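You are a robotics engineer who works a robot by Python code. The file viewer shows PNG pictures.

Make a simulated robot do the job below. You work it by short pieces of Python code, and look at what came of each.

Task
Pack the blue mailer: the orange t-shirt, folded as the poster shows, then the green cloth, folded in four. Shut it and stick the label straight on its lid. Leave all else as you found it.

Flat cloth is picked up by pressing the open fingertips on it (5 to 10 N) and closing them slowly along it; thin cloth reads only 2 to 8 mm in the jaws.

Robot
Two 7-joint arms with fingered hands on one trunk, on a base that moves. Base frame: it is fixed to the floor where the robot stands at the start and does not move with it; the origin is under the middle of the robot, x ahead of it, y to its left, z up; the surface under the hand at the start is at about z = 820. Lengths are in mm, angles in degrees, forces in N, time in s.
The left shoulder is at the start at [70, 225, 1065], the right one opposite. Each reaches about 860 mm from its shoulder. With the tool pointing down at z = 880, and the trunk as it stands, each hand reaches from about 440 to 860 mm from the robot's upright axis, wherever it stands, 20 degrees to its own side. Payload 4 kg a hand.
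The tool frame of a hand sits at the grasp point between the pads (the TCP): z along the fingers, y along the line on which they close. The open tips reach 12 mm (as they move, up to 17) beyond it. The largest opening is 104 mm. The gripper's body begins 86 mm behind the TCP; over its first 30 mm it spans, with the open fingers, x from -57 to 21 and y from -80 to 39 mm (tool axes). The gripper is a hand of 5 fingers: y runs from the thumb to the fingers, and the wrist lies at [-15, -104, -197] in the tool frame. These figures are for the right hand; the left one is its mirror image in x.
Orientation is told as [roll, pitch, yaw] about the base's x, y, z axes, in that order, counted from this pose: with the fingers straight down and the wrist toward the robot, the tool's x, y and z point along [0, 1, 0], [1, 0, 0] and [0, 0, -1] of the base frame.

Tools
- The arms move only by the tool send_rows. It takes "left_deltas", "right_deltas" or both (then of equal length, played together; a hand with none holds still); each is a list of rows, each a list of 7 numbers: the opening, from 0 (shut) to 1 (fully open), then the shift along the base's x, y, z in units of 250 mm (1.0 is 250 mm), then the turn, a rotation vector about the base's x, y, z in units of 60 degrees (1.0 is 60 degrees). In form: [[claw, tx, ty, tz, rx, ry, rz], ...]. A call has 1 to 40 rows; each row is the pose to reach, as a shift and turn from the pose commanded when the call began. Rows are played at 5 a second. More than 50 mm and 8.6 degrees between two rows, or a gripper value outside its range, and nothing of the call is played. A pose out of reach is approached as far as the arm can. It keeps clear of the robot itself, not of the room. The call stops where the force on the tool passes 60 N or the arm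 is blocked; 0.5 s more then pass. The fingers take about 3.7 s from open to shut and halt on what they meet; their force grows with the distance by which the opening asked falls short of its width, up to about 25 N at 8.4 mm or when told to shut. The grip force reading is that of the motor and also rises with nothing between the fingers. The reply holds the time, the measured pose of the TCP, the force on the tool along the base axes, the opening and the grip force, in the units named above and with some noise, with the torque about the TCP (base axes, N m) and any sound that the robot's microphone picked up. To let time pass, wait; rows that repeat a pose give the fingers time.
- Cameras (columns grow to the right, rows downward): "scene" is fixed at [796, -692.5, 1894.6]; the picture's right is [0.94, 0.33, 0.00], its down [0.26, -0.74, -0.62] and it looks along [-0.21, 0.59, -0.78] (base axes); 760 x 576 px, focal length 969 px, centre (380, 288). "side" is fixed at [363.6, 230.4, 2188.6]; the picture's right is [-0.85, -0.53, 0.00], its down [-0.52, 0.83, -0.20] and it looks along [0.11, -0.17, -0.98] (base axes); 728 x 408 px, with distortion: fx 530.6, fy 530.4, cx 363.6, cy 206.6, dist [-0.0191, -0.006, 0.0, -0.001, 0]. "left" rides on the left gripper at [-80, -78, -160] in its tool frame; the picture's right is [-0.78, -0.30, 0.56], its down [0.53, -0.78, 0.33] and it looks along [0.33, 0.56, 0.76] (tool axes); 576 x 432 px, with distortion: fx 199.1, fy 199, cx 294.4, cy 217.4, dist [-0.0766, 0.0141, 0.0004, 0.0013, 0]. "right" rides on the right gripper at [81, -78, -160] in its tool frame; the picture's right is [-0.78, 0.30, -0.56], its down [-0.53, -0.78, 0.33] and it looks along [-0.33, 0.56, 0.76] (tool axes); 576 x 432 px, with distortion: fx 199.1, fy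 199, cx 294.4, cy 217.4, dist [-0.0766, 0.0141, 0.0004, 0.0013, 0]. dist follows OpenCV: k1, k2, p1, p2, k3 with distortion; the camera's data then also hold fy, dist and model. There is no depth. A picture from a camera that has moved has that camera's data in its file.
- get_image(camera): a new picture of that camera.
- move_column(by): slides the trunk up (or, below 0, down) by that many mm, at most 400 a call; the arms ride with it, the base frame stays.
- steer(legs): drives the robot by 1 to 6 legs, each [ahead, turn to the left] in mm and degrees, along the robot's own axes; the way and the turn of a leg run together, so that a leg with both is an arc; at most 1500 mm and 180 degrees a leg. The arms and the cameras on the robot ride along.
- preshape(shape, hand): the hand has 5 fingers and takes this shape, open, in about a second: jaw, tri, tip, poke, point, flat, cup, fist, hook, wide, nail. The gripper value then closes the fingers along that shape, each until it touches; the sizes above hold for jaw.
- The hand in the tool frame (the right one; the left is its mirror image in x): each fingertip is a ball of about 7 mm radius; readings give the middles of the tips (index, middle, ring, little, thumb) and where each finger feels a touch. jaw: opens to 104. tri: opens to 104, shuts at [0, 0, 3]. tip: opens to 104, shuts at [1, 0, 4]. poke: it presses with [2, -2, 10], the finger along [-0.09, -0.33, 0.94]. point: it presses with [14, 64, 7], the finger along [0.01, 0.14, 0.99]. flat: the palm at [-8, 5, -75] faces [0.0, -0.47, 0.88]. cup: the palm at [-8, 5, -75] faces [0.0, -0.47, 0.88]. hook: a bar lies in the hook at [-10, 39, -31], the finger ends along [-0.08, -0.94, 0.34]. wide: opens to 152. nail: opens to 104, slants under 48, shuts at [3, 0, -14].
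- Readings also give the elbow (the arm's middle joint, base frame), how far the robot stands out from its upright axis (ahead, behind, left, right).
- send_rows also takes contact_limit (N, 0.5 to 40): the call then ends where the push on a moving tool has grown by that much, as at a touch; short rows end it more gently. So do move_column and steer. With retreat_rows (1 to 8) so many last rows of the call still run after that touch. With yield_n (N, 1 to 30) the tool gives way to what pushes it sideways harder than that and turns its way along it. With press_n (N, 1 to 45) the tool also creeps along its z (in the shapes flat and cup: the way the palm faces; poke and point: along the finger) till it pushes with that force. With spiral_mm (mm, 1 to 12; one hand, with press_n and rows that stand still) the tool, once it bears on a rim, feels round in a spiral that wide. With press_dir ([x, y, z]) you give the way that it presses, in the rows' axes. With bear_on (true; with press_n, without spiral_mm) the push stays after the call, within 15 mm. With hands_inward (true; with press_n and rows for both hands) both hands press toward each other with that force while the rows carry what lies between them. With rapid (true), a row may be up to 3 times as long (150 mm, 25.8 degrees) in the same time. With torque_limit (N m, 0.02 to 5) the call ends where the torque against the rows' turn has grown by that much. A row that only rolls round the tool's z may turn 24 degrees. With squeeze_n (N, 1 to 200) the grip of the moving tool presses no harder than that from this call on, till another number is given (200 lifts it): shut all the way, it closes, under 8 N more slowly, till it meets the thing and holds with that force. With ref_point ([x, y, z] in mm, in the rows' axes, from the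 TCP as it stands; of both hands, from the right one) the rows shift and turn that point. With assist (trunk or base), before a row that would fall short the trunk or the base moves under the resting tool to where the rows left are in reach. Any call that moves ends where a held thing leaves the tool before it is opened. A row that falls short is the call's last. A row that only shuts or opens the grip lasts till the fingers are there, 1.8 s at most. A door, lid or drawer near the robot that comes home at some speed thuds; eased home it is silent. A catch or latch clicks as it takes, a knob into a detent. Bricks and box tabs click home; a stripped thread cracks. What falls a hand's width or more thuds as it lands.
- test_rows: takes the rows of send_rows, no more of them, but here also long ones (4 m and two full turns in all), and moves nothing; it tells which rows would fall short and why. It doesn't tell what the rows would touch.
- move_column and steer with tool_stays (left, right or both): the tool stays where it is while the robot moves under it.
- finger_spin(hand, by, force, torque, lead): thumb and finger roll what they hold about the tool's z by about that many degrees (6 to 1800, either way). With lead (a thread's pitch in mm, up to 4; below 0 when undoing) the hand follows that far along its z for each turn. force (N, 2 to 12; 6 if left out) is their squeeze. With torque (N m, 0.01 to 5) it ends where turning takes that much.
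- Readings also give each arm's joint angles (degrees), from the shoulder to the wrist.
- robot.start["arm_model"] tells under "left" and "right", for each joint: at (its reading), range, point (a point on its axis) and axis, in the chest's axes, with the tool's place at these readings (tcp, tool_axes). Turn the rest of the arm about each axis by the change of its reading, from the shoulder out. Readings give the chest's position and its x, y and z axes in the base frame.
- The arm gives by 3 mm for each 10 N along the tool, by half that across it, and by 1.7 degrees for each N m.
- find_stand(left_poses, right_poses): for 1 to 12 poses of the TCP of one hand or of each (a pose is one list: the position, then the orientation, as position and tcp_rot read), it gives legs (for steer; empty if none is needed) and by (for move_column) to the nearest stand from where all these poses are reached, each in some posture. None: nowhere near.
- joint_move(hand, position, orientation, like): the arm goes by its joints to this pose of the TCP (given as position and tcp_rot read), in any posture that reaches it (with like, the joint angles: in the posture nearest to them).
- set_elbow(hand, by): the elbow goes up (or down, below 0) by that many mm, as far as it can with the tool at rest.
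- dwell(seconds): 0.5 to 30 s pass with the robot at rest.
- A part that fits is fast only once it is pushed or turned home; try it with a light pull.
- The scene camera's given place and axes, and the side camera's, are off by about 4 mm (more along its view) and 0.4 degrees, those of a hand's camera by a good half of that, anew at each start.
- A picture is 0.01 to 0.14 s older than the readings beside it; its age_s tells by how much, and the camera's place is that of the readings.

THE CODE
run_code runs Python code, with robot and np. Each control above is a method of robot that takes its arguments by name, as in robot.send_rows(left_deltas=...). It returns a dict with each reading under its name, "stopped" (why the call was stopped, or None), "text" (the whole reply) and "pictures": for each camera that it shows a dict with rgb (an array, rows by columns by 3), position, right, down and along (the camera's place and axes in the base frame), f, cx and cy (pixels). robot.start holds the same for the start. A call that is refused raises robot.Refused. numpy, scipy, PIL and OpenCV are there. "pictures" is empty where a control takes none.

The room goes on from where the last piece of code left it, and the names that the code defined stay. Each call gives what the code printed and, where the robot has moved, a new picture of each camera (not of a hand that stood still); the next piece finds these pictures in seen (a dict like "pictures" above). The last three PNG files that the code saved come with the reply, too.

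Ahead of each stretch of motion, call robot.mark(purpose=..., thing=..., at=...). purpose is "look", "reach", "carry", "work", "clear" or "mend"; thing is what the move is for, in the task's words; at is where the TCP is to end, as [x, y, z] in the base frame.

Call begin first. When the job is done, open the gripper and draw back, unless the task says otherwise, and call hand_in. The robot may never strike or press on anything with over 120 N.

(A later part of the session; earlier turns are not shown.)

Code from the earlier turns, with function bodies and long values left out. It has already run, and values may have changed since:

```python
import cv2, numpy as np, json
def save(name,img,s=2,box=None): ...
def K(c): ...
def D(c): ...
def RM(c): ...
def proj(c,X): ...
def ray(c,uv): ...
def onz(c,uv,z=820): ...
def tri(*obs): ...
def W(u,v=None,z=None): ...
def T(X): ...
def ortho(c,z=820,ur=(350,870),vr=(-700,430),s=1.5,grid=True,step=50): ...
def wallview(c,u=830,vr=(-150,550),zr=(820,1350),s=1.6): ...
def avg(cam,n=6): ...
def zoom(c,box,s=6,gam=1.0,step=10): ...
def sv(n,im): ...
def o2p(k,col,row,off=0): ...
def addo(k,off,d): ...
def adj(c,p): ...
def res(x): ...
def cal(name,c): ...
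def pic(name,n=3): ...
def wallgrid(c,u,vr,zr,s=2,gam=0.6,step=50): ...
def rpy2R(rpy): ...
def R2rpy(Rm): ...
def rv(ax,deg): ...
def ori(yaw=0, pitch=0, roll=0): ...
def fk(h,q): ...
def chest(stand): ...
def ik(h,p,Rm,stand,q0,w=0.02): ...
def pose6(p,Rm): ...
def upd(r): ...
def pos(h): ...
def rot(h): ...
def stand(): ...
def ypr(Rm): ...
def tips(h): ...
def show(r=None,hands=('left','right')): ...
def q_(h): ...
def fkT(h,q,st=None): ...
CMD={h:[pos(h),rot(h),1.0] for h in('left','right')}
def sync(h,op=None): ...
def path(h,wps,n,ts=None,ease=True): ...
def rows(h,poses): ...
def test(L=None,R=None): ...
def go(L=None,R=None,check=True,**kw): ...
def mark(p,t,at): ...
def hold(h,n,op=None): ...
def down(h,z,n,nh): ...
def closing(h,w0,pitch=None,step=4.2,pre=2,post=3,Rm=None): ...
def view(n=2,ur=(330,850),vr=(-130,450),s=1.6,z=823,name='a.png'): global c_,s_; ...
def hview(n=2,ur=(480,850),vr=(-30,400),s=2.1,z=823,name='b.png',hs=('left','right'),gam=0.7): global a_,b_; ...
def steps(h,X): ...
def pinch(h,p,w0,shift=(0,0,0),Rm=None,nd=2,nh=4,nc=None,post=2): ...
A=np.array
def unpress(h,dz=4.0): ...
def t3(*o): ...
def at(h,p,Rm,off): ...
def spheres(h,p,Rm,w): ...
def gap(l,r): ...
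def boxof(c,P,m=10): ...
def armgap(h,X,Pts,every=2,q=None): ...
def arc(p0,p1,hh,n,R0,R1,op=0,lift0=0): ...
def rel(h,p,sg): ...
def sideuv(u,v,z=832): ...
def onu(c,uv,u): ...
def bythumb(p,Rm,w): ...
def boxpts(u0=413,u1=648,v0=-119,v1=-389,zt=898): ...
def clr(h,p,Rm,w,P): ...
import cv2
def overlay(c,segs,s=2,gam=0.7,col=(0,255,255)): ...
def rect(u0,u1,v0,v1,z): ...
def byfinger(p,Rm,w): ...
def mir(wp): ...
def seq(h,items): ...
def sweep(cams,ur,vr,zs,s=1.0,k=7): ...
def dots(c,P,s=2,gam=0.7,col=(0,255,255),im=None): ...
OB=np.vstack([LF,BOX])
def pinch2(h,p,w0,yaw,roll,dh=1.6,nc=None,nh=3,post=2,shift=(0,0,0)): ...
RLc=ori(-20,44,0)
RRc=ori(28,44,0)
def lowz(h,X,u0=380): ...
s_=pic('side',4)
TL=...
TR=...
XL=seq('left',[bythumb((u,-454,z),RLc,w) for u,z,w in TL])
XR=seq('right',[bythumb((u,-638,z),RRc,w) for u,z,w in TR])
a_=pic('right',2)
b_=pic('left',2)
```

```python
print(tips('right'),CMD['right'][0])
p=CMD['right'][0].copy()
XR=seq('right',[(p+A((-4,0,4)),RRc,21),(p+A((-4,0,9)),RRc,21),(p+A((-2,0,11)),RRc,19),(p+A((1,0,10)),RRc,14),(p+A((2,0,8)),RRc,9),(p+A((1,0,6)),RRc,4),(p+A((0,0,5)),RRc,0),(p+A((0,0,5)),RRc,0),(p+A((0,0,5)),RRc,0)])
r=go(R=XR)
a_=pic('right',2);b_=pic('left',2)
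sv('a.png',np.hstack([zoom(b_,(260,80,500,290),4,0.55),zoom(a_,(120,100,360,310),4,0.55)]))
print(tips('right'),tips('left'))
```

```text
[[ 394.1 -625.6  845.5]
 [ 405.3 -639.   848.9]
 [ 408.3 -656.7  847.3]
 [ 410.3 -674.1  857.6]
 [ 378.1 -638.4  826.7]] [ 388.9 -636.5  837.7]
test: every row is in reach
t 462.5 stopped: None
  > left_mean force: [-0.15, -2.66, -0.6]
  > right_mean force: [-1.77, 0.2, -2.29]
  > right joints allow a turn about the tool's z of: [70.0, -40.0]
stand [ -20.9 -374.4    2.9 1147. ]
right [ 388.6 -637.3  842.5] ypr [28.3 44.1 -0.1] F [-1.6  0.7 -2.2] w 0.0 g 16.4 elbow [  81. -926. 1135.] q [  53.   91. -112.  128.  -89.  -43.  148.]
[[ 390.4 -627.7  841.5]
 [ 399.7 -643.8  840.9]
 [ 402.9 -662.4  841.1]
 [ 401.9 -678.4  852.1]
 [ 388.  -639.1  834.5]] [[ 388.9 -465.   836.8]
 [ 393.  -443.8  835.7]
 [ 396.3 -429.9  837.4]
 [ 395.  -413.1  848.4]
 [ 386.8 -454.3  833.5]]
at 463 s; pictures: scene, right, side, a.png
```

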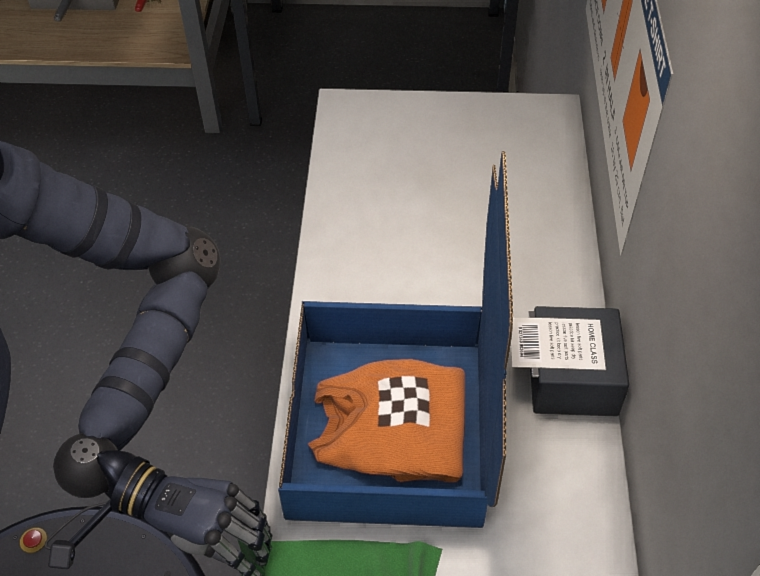

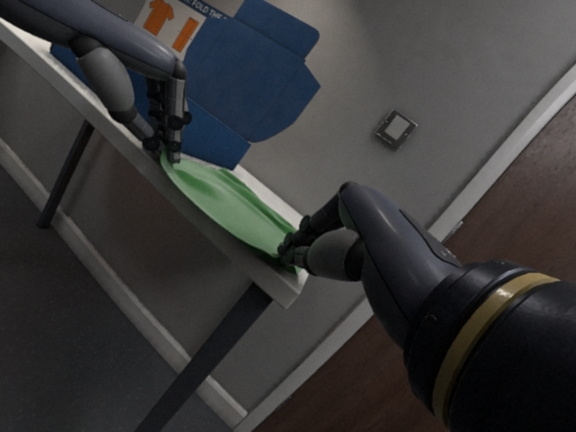

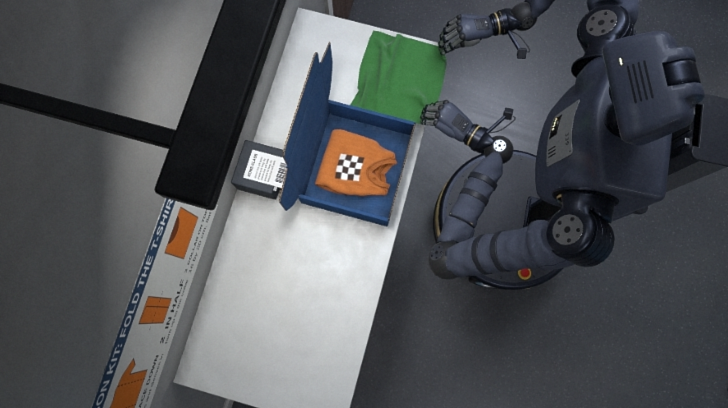

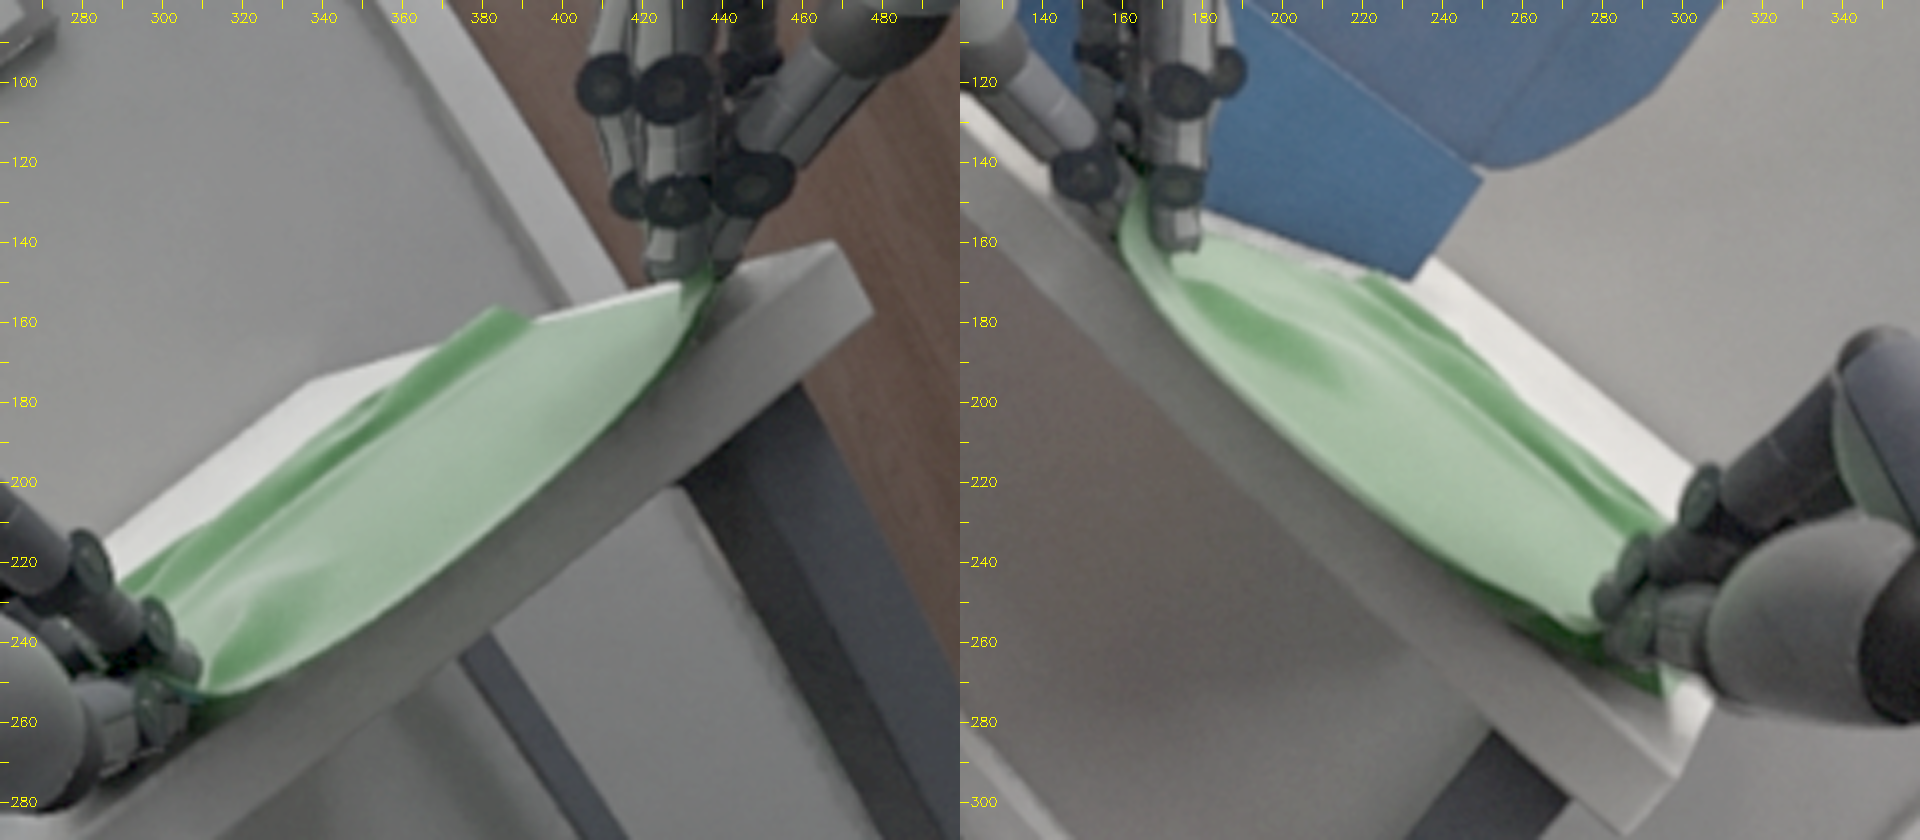

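```python
def foldpath(h,v0,v1,yaw0,yaw1,roll1,u1=583,z1=846,n=22,pe=-5):
    p0=CMD[h][0]; u0=p0[0]
    f=lambda k,z,pt: ((u0+(u1-u0)*k,v0+(v1-v0)*k,z),ori(yaw0+(yaw1-yaw0)*k,pt,roll1*k),0)
    return path(h,[f(0.10,868,38),f(0.30,908,27),f(0.50,928,15),f(0.72,903,4),f(0.9,866,pe+2),f(1,z1,pe)],n)
XL=foldpath('left',-456,-459,-20,-20,6);XR=foldpath('right',-637,-638,28,28,3)
print(steps('left',XL),steps('right',XR),[clr('left',x[0],x[1],0,OB)[0] for x in XL],min(float(gap((a[0],a[1],0),(b[0],b[1],0))[0]) for a,b in zip(XL,XR)))
print(armgap('left',XL,OB[::2]))
test(XL,XR)
q=q_('right')
for x in XR[::3]+[XR[-1]]:
    q,e,_=ik('right',x[0],x[1],stand(),q); print(q.round(),round(e,1))
```

```text
(np.float64(15.8), np.float64(3.3)) (np.float64(15.6), np.float64(3.3)) [16, 17, 16, 18, 19, 20, 25, 30, 36, 42, 46, 46, 42, 35, 30, 26, 25, 25, 25, 20, 14, 10] 20.7
[(122, 16), (112, 16), (100, 19), (89, 25), (84, 36), (84, 46), (87, 42), (89, 30), (90, 25), (90, 26), (87, 14), (86, 11)]
test: every row is in reach
[  54.   92. -111.  129.  -86.  -40.  147.] 0.0
[  58.   95. -104.  132.  -71.  -26.  138.] 0.0
[ 49.  95. -79. 133. -16. -15.  95.] 0.1
[ 58.  89. -73. 128.  52. -25.  35.] 0.1
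[ 64.  79. -71. 119.  69. -41.  21.] 0.0
[ 67.  69. -73. 107.  74. -50.  15.] 0.0
[ 67.  62. -74.  97.  76. -53.  10.] 0.0
[ 67.  58. -75.  90.  77. -54.   7.] 0.0
[ 67.  58. -75.  90.  77. -54.   7.] 0.0
at 463 s; pictures: scene, side
```

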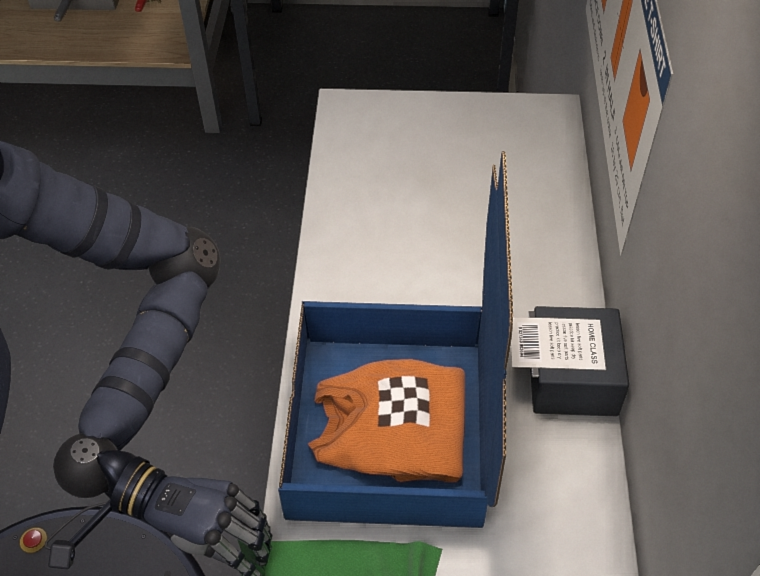

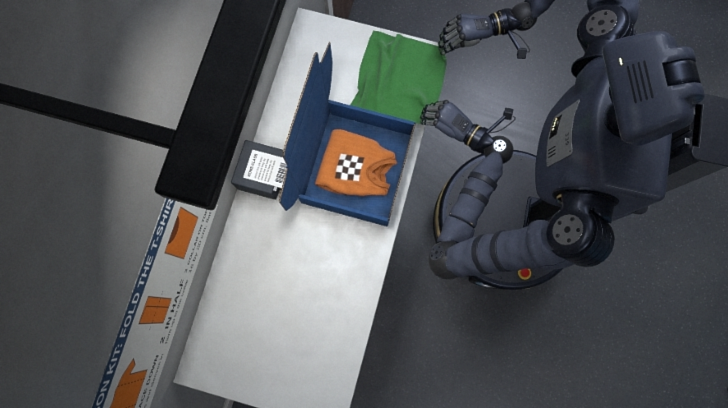

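```python
XL=foldpath('left',-456,-459,-20,-20,6,u1=572,z1=852,pe=-4);XR=foldpath('right',-637,-638,28,28,3,u1=572,z1=852,pe=-4)
mark('work','green cloth',(572,-548,852))
r=go(L=XL,R=XR)
hview(3,(400,680),(-690,-380),2.8,828)
```

```text
test: every row is in reach
t 468.4 stopped: None
  > left joints allow a turn about the tool's z of: [80.0, -50.0]
  > right joints allow a turn about the tool's z of: [190.0, -110.0]
stand [ -21.  -374.5    2.9 1146.3]
left [ 571.7 -459.   852.3] ypr [-19.9  -3.3   6.1] F [-1.7 -1.1  0.1] w 0.0 g 24.5 elbow [ 342. -159. 1017.] q [ 66.  -2. -72.  74.  33. -79.  44.]
right [ 571.9 -638.7  852.2] ypr [28.4 -3.9  3.3] F [-1.   1.3  0.9] w 0.0 g 25.1 elbow [ 234. -859. 1048.] q [ 55.  58. -58.  94.  73. -59.   6.]
at 468 s; pictures: scene, right, left, side, b.png
```

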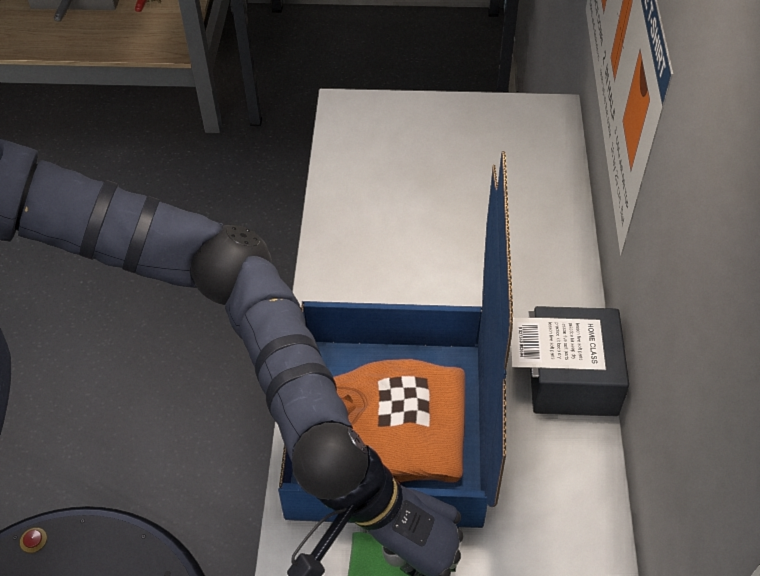

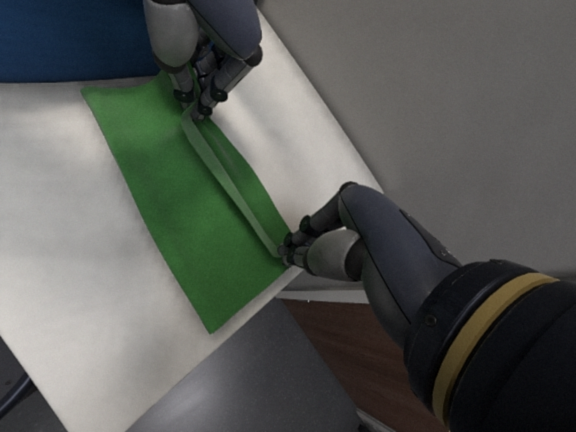

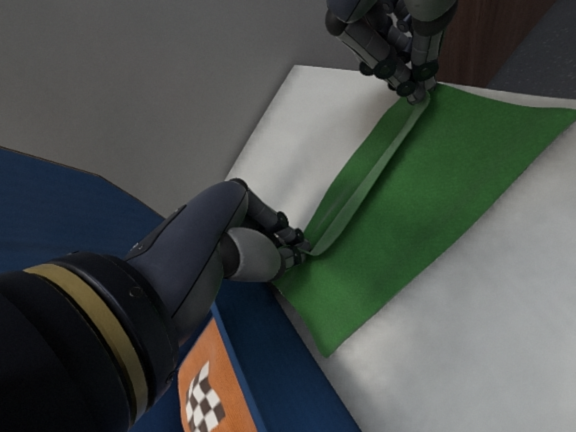

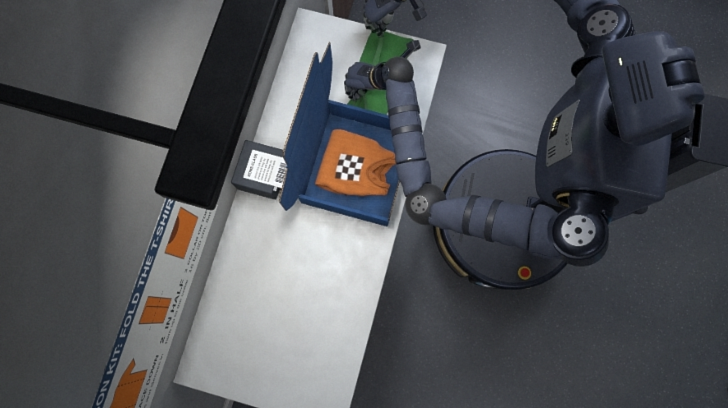

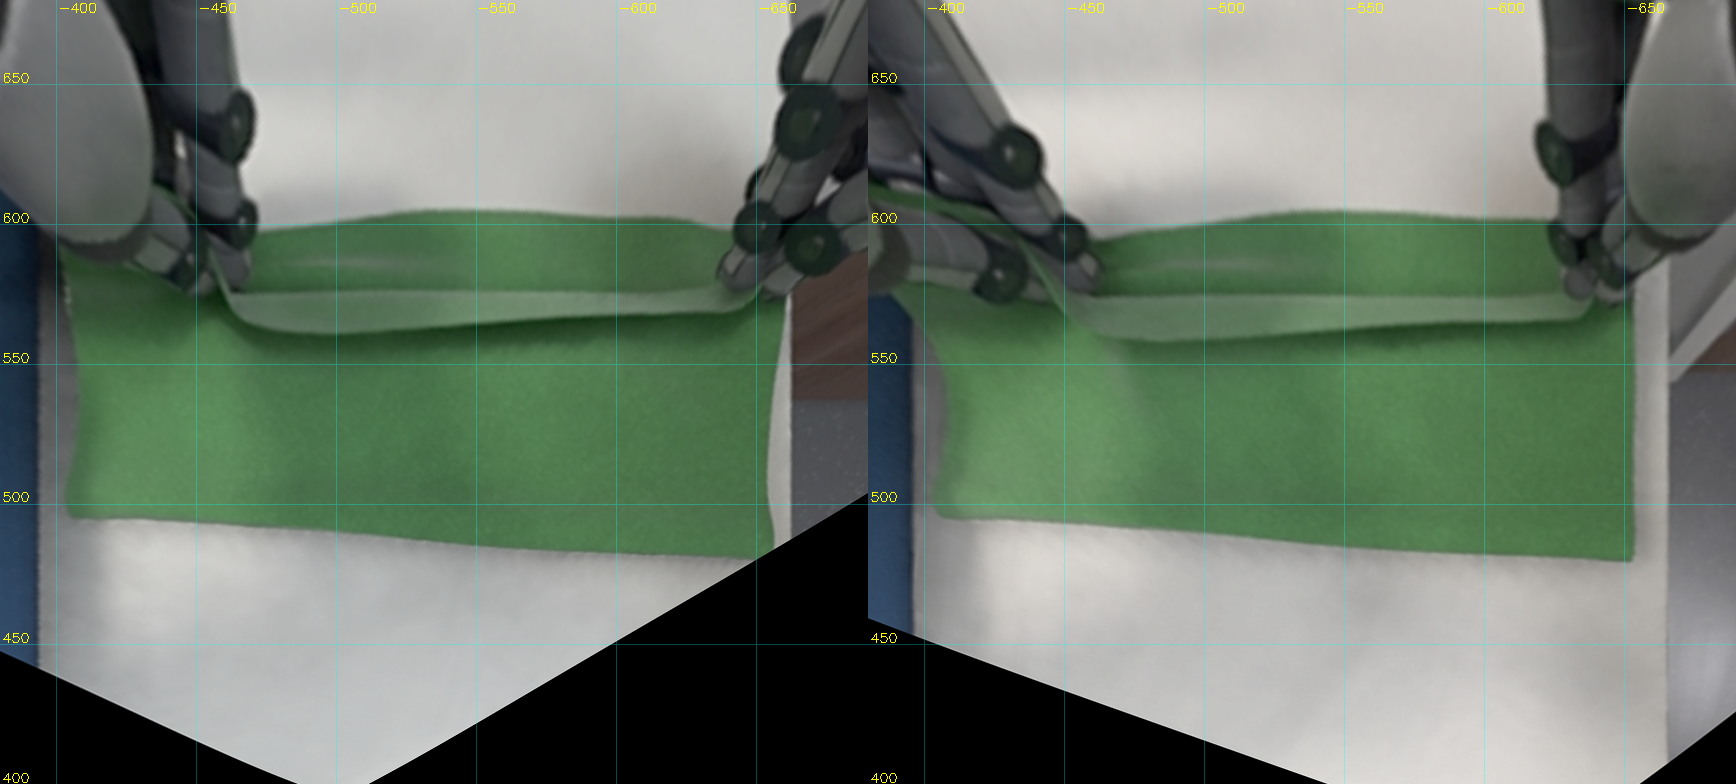

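```python
wl=[((571,-459,847),ori(-20,-3,6),0),((571,-459,843),ori(-20,-2,6),0),((571,-459,842),ori(-20,-1,6),0)]
wr=[((577,-638,848),ori(28,-3,3),0),((582,-638,844),ori(28,-2,3),0),((584,-638,842),ori(28,-1,3),0)]
for i in range(1,7):
    s=i/6
    wl.append(bythumb((565+2*s,-456.5,839),ori(-20+4*s,-1+13*s,6+2*s),28*s)); wr.append(bythumb((578+2*s,-641,839),ori(28-6*s,-1+13*s,3),28*s))
for i in range(1,6):
    s=i/5
    wl.append(bythumb((567+31*s,-456.5-7*s,838),ori(-16,12+8*s,8+3*s),28)); wr.append(bythumb((580+26*s,-641,838),ori(22,12+8*s,3),28))
for du,dz,pt in((2,8,22),(0,24,26),(-12,42,28),(-30,54,28)):
    wl.append(bythumb((598+du,-464-min(dz,20)*0.4,838+dz),ori(-16,pt,11),28)); wr.append(bythumb((606+du,-641,838+dz),ori(22,pt,3),28))
XL=seq('left',wl);XR=seq('right',wr)
cl=[clr('left',*x,OB)[0] for x in wl];g=[float(gap(a,b)[0]) for a,b in zip(wl,wr)]
print(cl,g,steps('left',XL))
if min(cl)>=3 and min(g)>12:
    mark('work','green cloth',(615,-550,842))
    r=go(L=XL,R=XR)
    hview(3,(440,680),(-690,-380),2.8,828)
```

```text
[24, 25, 25, 27, 28, 28, 26, 24, 22, 20, 18, 17, 16, 14, 13, 11, 18, 35] [25.9, 28.9, 31.3, 30.3, 29.4, 28.3, 26.9, 25.2, 23.3, 23.0, 22.6, 22.2, 21.7, 21.2, 20.3, 20.7, 23.0, 23.0] (np.float64(22.4), np.float64(4.0))
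test: every row is in reach
t 472.4 stopped: None
  > left joints allow a turn about the tool's z of: [150.0, -50.0]
  > right joints allow a turn about the tool's z of: [110.0, 0.0]
stand [ -21.1 -374.6    2.9 1146.6]
left [ 584.  -477.2  904.8] ypr [-15.6  28.3  10.9] F [-1.8 -1.  -1.8] w 27.8 g 0.1 elbow [ 333. -147.  998.] q [ 63.   1. -81.  88.  -2. -79.  66.]
right [ 591.  -635.6  904.5] ypr [22.2 28.1  3.1] F [-0.4  0.7 -2.7] w 28.1 g 0.0 elbow [ 166. -892. 1045.] q [ 36.  68. -46. 108.  48. -25.  28.]
at 472 s; pictures: scene, right, left, side, b.png
```

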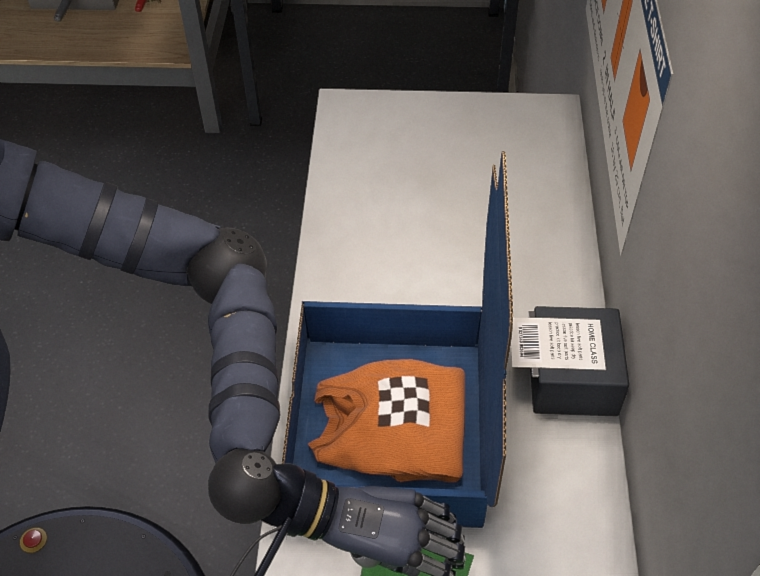

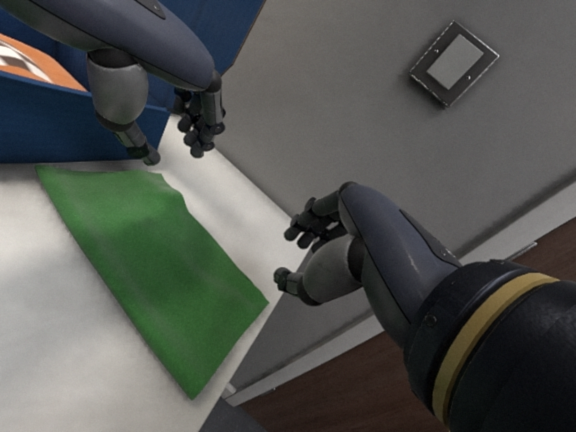

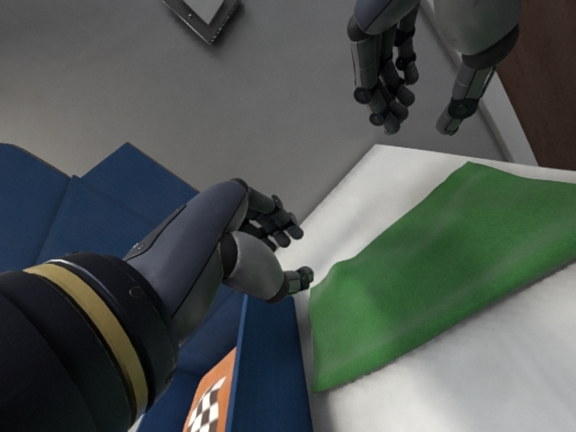

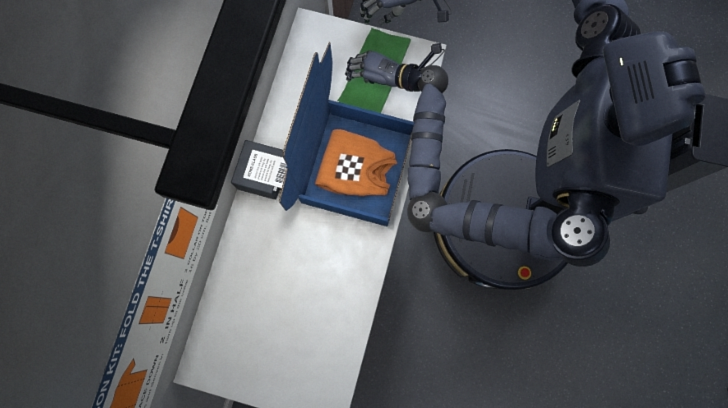

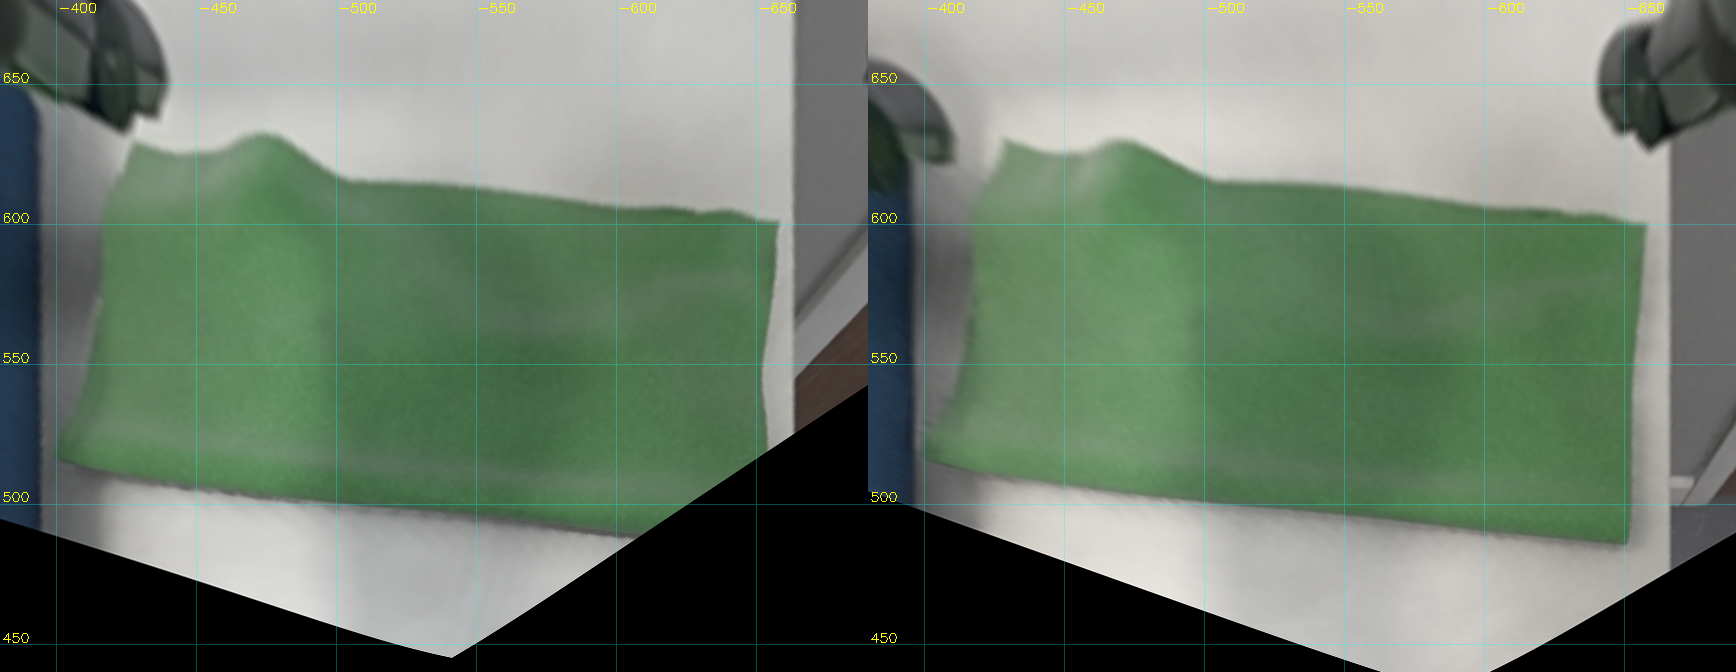

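```python
s_=pic('side',4);c_=pic('scene',3)
sv('a.png',np.hstack([zoom(b_,(290,240,400,400),5.5,0.6),zoom(a_,(170,270,290,430),5.5,0.6),cv2.resize(zoom(s_,(330,20,420,120),8,0.7),(792,880))]))
w0=96
C0_=A((556,-533));C1_=A((485,-541))
def dragpose(s,z=831.5):
    return (A((*(C0_+(C1_-C0_)*s),z)),ori(83.3*(1-s),0.4,0),w0/104)
sync('left',28/104);sync('right',28/104)
XR=path('right',[((575,-590,895),ori(50,15,0),60),((558,-540,868),ori(78,3,0),90),(dragpose(0,843)[0],dragpose(0)[1],w0)],14)
XL=path('left',[((500,-440,935),ori(-25,30,6),40),((385,-430,915),ori(-36,38,2),50),bythumb((305,-455,815),ori(-42,44,0),60)],14)
print(steps('left',XL),steps('right',XR),[clr('left',x[0],x[1],x[2]*104,OB)[0] for x in XL],[float(gap((a[0],a[1],a[2]*104),(b[0],b[1],b[2]*104))[0]) for a,b in zip(XL,XR)],armgap('left',XL,OB[::2]))
XD=[dragpose(0.45*s+0.55*s*s*(3-2*s)) for s in np.arange(1,17)/16]
print([float(gap((XL[-1][0],XL[-1][1],60),(b[0],b[1],w0))[0]) for b in XD[::3]],[clr('right',b[0],b[1],w0,OB)[0] for b in XD[::3]])
test(XL+[XL[-1]]*16,XR+XD)
```

```text
(np.float64(31.1), np.float64(3.9)) (np.float64(13.7), np.float64(6.0)) [44, 54, 47, 40, 34, 27, 22, 30, 42, 35, 36, 47, 61, 67] [37.2, 57.0, 82.4, 111.0, 127.6, 136.6, 144.4, 148.1, 154.5, 158.5, 162.4, 167.3, 168.3, 167.4] [(83, 44), (87, 47), (98, 34), (113, 22), (136, 42), (151, 36), (161, 61), (164, 67)]
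[155.1, 128.1, 96.0, 71.6, 58.2, 55.3] [68, 73, 85, 103, 100, 89]
test: every row is in reach
at 472 s; pictures: scene, side
```

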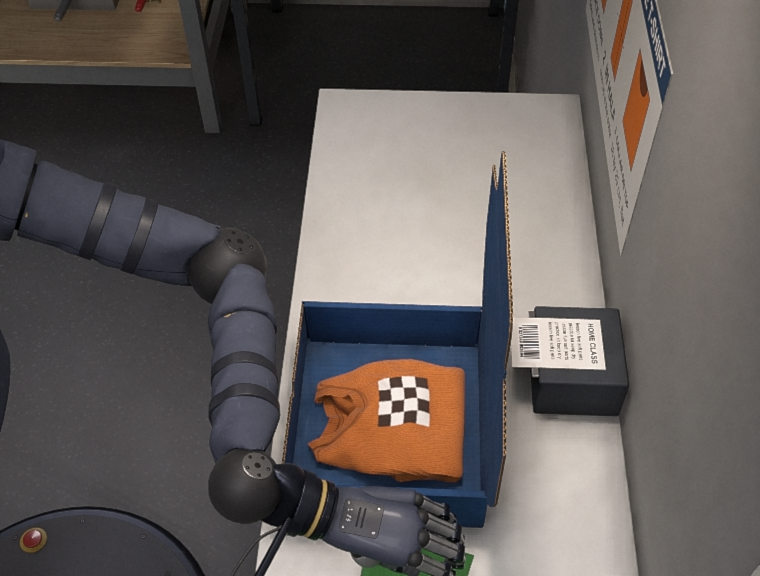

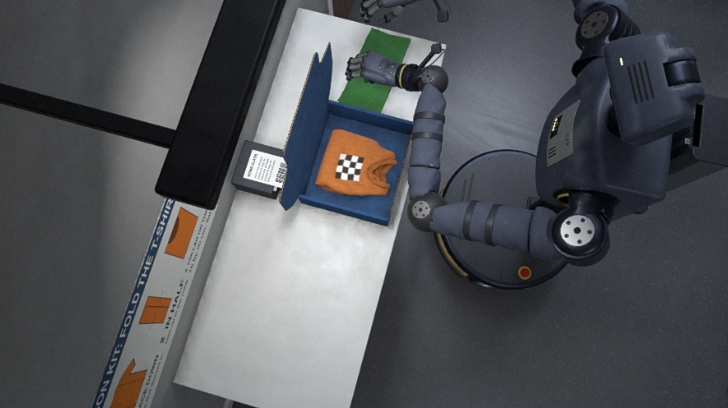

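```python
im=np.hstack([zoom(b_,(290,240,400,400),5.5,0.6),zoom(a_,(170,270,290,430),5.5,0.6),cv2.resize(zoom(s_,(330,20,420,120),8,0.7),(792,880))])
sv('c.png',im); print(im.shape)
```

```text
(880, 2057, 3)
at 472 s; pictures: none, as the robot has not moved
```

```python
sv('c.png',cv2.resize(im,None,fx=0.9,fy=0.9,interpolation=cv2.INTER_AREA))
```

```text
at 472 s; pictures: c.png
```

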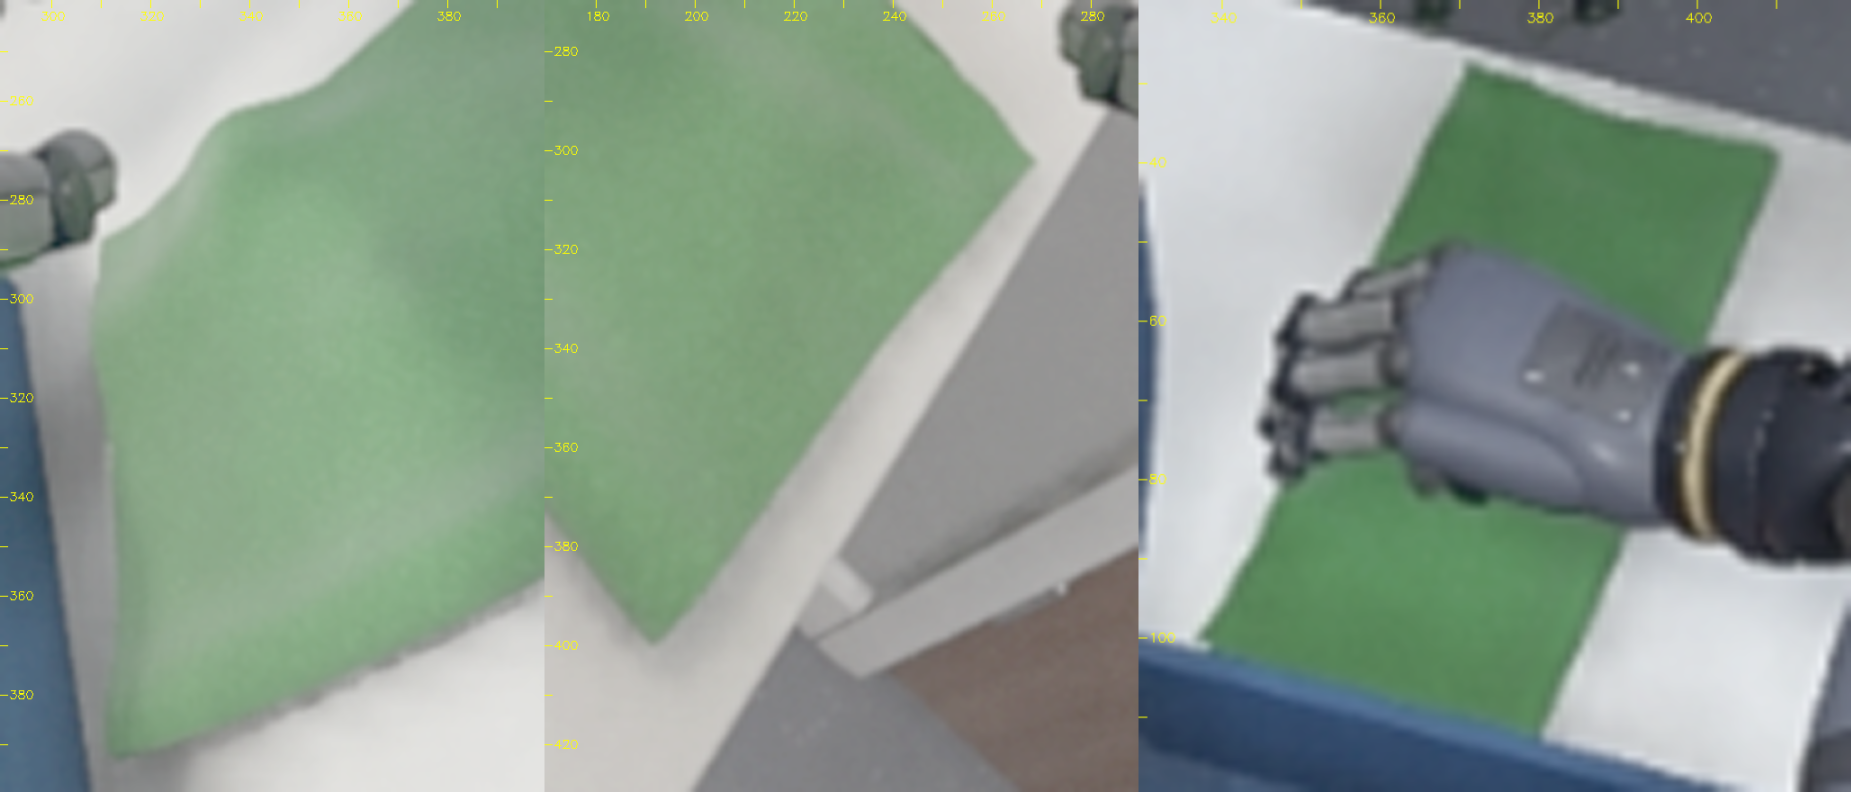

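```python
mark('reach','green cloth',(556,-533,843))
r=go(L=XL,R=XR)
if r and not r['stopped']:
    X=path('right',[(dragpose(0,834)[0],dragpose(0)[1],w0)],2)+[dragpose(0,834)]*3+[(p+A((0,0,2.5)),Rm,o) for p,Rm,o in XD]
    mark('work','green cloth',(485,-541,832))
    r=go(R=X,check=False,press_n=6,press_dir=[0,0,-1])
    if r and not r['stopped']:
        CMD['right'][0][2]-=3
        r=go(R=path('right',[((484,-543,846),ori(2,1,0),96),((470,-555,872),ori(10,10,0),88)],4),check=False)
view(3,(330,680),(-690,-380),2.6,825,name='b.png')
```

```text
test: every row is in reach
t 476.0 stopped: None
  > left joints allow a turn about the tool's z of: [140.0, -40.0]
  > right joints allow a turn about the tool's z of: [200.0, -120.0]
stand [ -20.8 -374.5    2.9 1146.9]
left [ 323.8 -472.2  842.1] ypr [-42.1  43.9  -0.1] F [-1.7 -1.4 -0.8] w 59.4 g 0.1 elbow [216. -10. 904.] q [ 38.  26. -98. 127. -43. -59.  79.]
right [ 556.9 -532.9  842.5] ypr [83.2  0.5 -0.3] F [-1.3 -0.8 -0.3] w 96.7 g 0.0 elbow [ 292. -801. 1031.] q [ 60.  44. -62.  81.  98. -69. -54.]
t 480.6 stopped: None
  > right joints allow a turn about the tool's z of: [100.0, -230.0]
stand [ -21.3 -374.2    2.9 1146.9]
right [ 486.3 -540.7  831.7] ypr [ 0.1  0.7 -0.2] F [-1.  -0.3  4.5] w 93.6 g 0.4 elbow [ 236. -828.  991.] q [ 44.  50. -59. 122.  28. -82.  65.]
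t 481.9 stopped: None
  > right joints allow a turn about the tool's z of: [50.0, -240.0]
stand [ -20.8 -374.5    2.9 1146.9]
right [ 469.1 -555.3  871.8] ypr [10.   9.8 -0. ] F [-0.3  0.8 -2.8] w 89.6 g 0.0 elbow [ 197. -869. 1022.] q [ 41.  61. -56. 133.  26. -71.  61.]
at 482 s; pictures: scene, right, left, side, b.png
```

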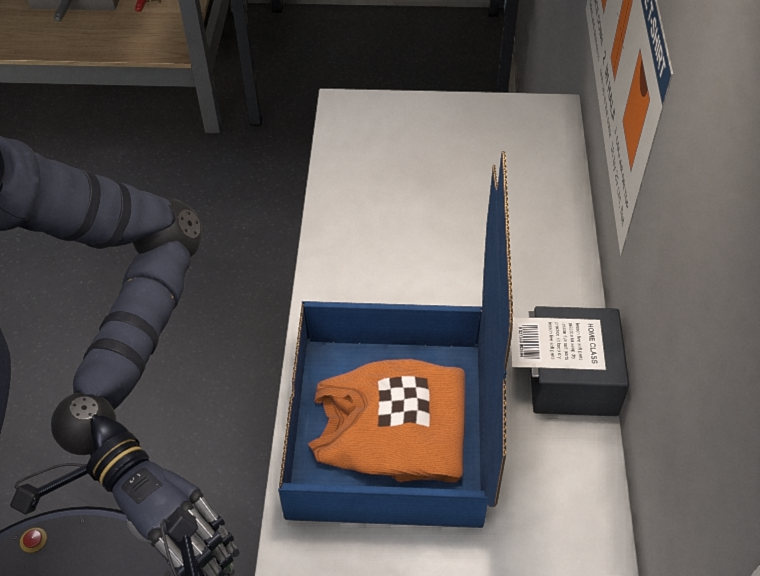

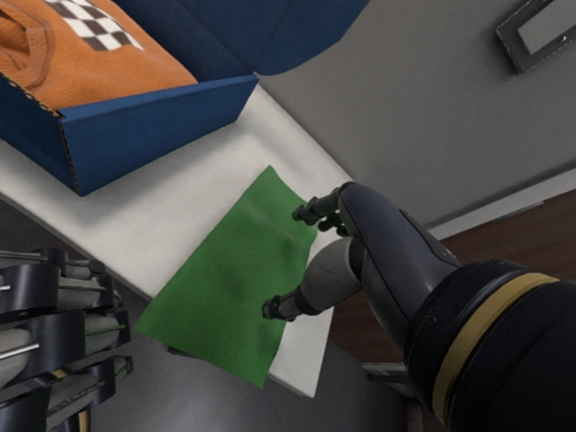

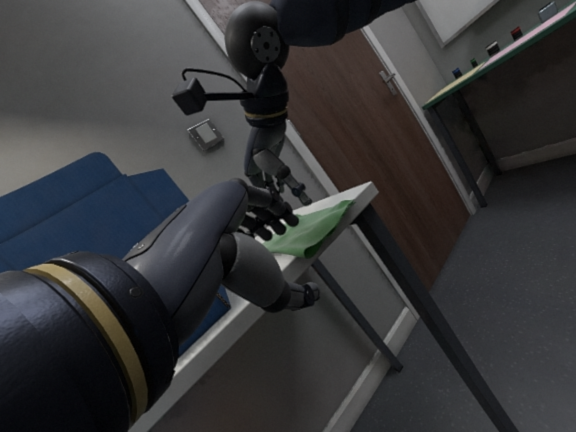

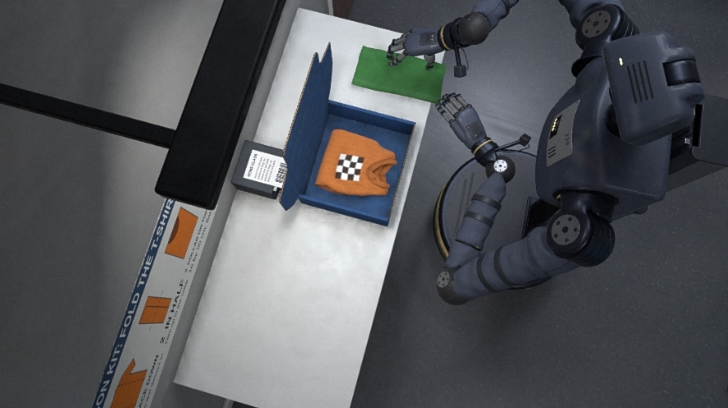

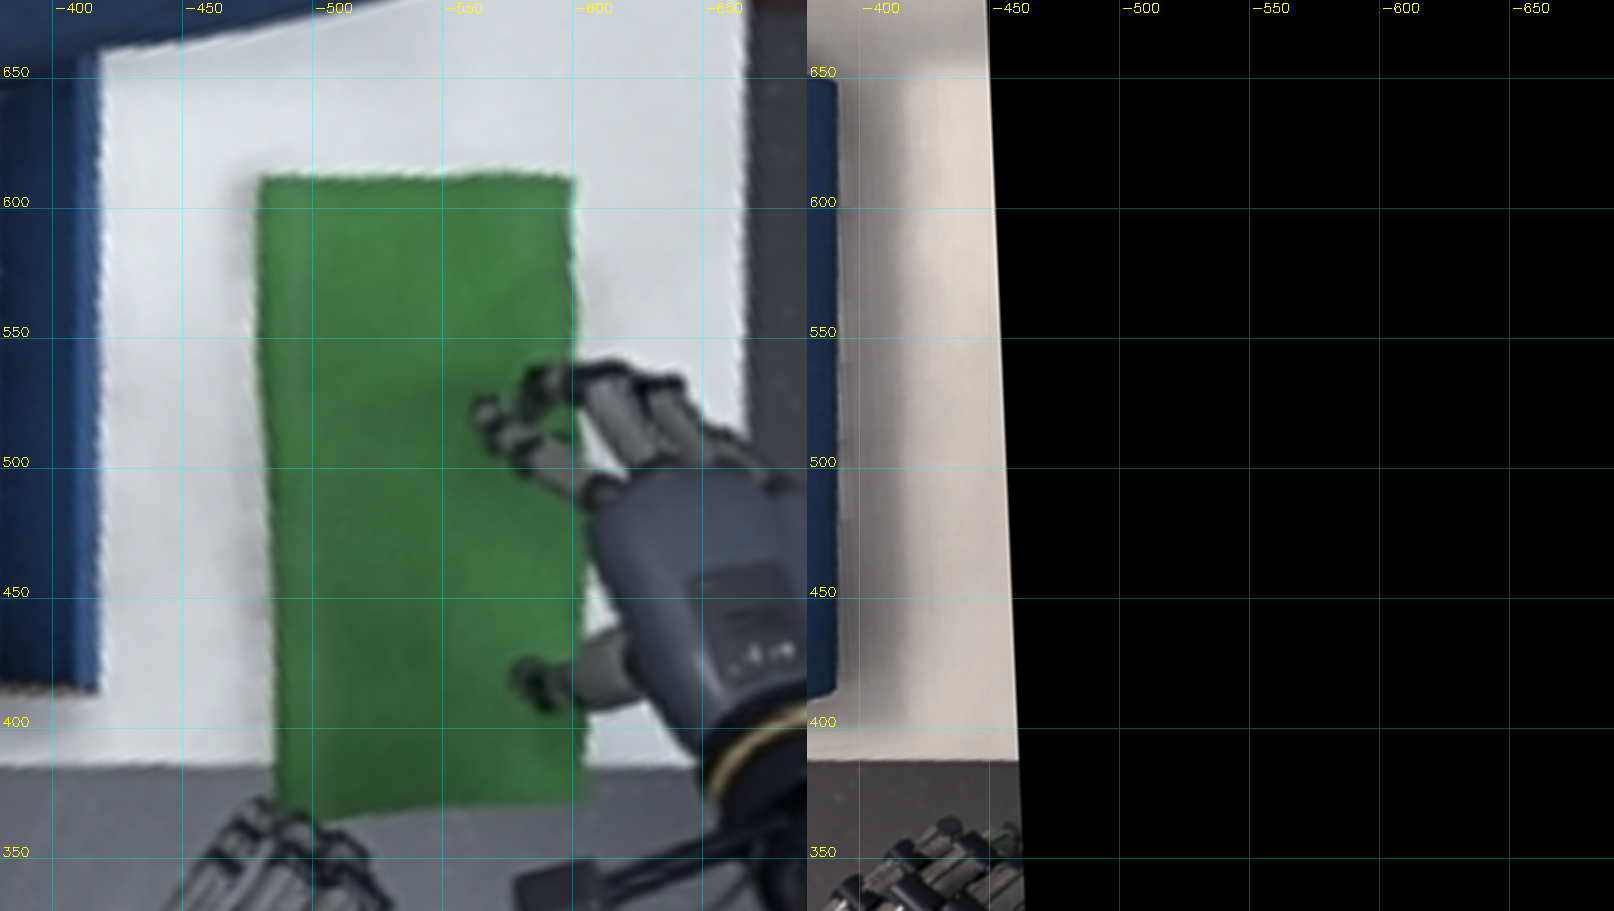

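```python
b_=pic('left',3);a_=pic('right',3)
sv('a.png',np.hstack([zoom(b_,(270,180,380,290),8,0.55),zoom(a_,(120,280,290,410),6,0.55)[:780].repeat(1,0) if False else cv2.resize(zoom(a_,(120,270,290,410),6,0.55),(1068,880))]))
sync('left',60/104); sync('right',89/104)
VC=-545.5
def mirv(wp,vc):
    p,Rm,w=wp; y,pt,rl=ypr(Rm); return (A((p[0],2*vc-p[1],p[2])),ori(-y,pt,-rl),w)
for yaw,pt,rl,w,half in((36,44,0,48,46),(36,44,0,30,42),(36,44,0,0,44),(36,15,5,0,44),(38,-4,8,0,44),(40,-4,8,0,44),(40,-4,10,0,44),(36,12,10,28,46),(34,20,10,28,46)):
    wp=((585,VC-half,845),ori(yaw,pt,rl),w); print(yaw,pt,rl,w,gap(mirv(wp,VC),wp),clr('left',*mirv(wp,VC),OB))
```

```text
36 44 0 48 (np.float64(37.6), 0, 0) (-31, 23)
36 44 0 30 (np.float64(37.2), 0, 0) (-30, 23)
36 44 0 0 (np.float64(53.9), 0, 0) (-31, 23)
36 15 5 0 (np.float64(36.6), 2, 2) (32, 19)
38 -4 8 0 (np.float64(20.5), 2, 2) (29, 20)
40 -4 8 0 (np.float64(18.4), 2, 2) (28, 21)
40 -4 10 0 (np.float64(20.7), 2, 2) (25, 21)
36 12 10 28 (np.float64(34.7), 2, 2) (26, 19)
34 20 10 28 (np.float64(40.6), 1, 1) (24, 21)
at 482 s; pictures: a.png
```

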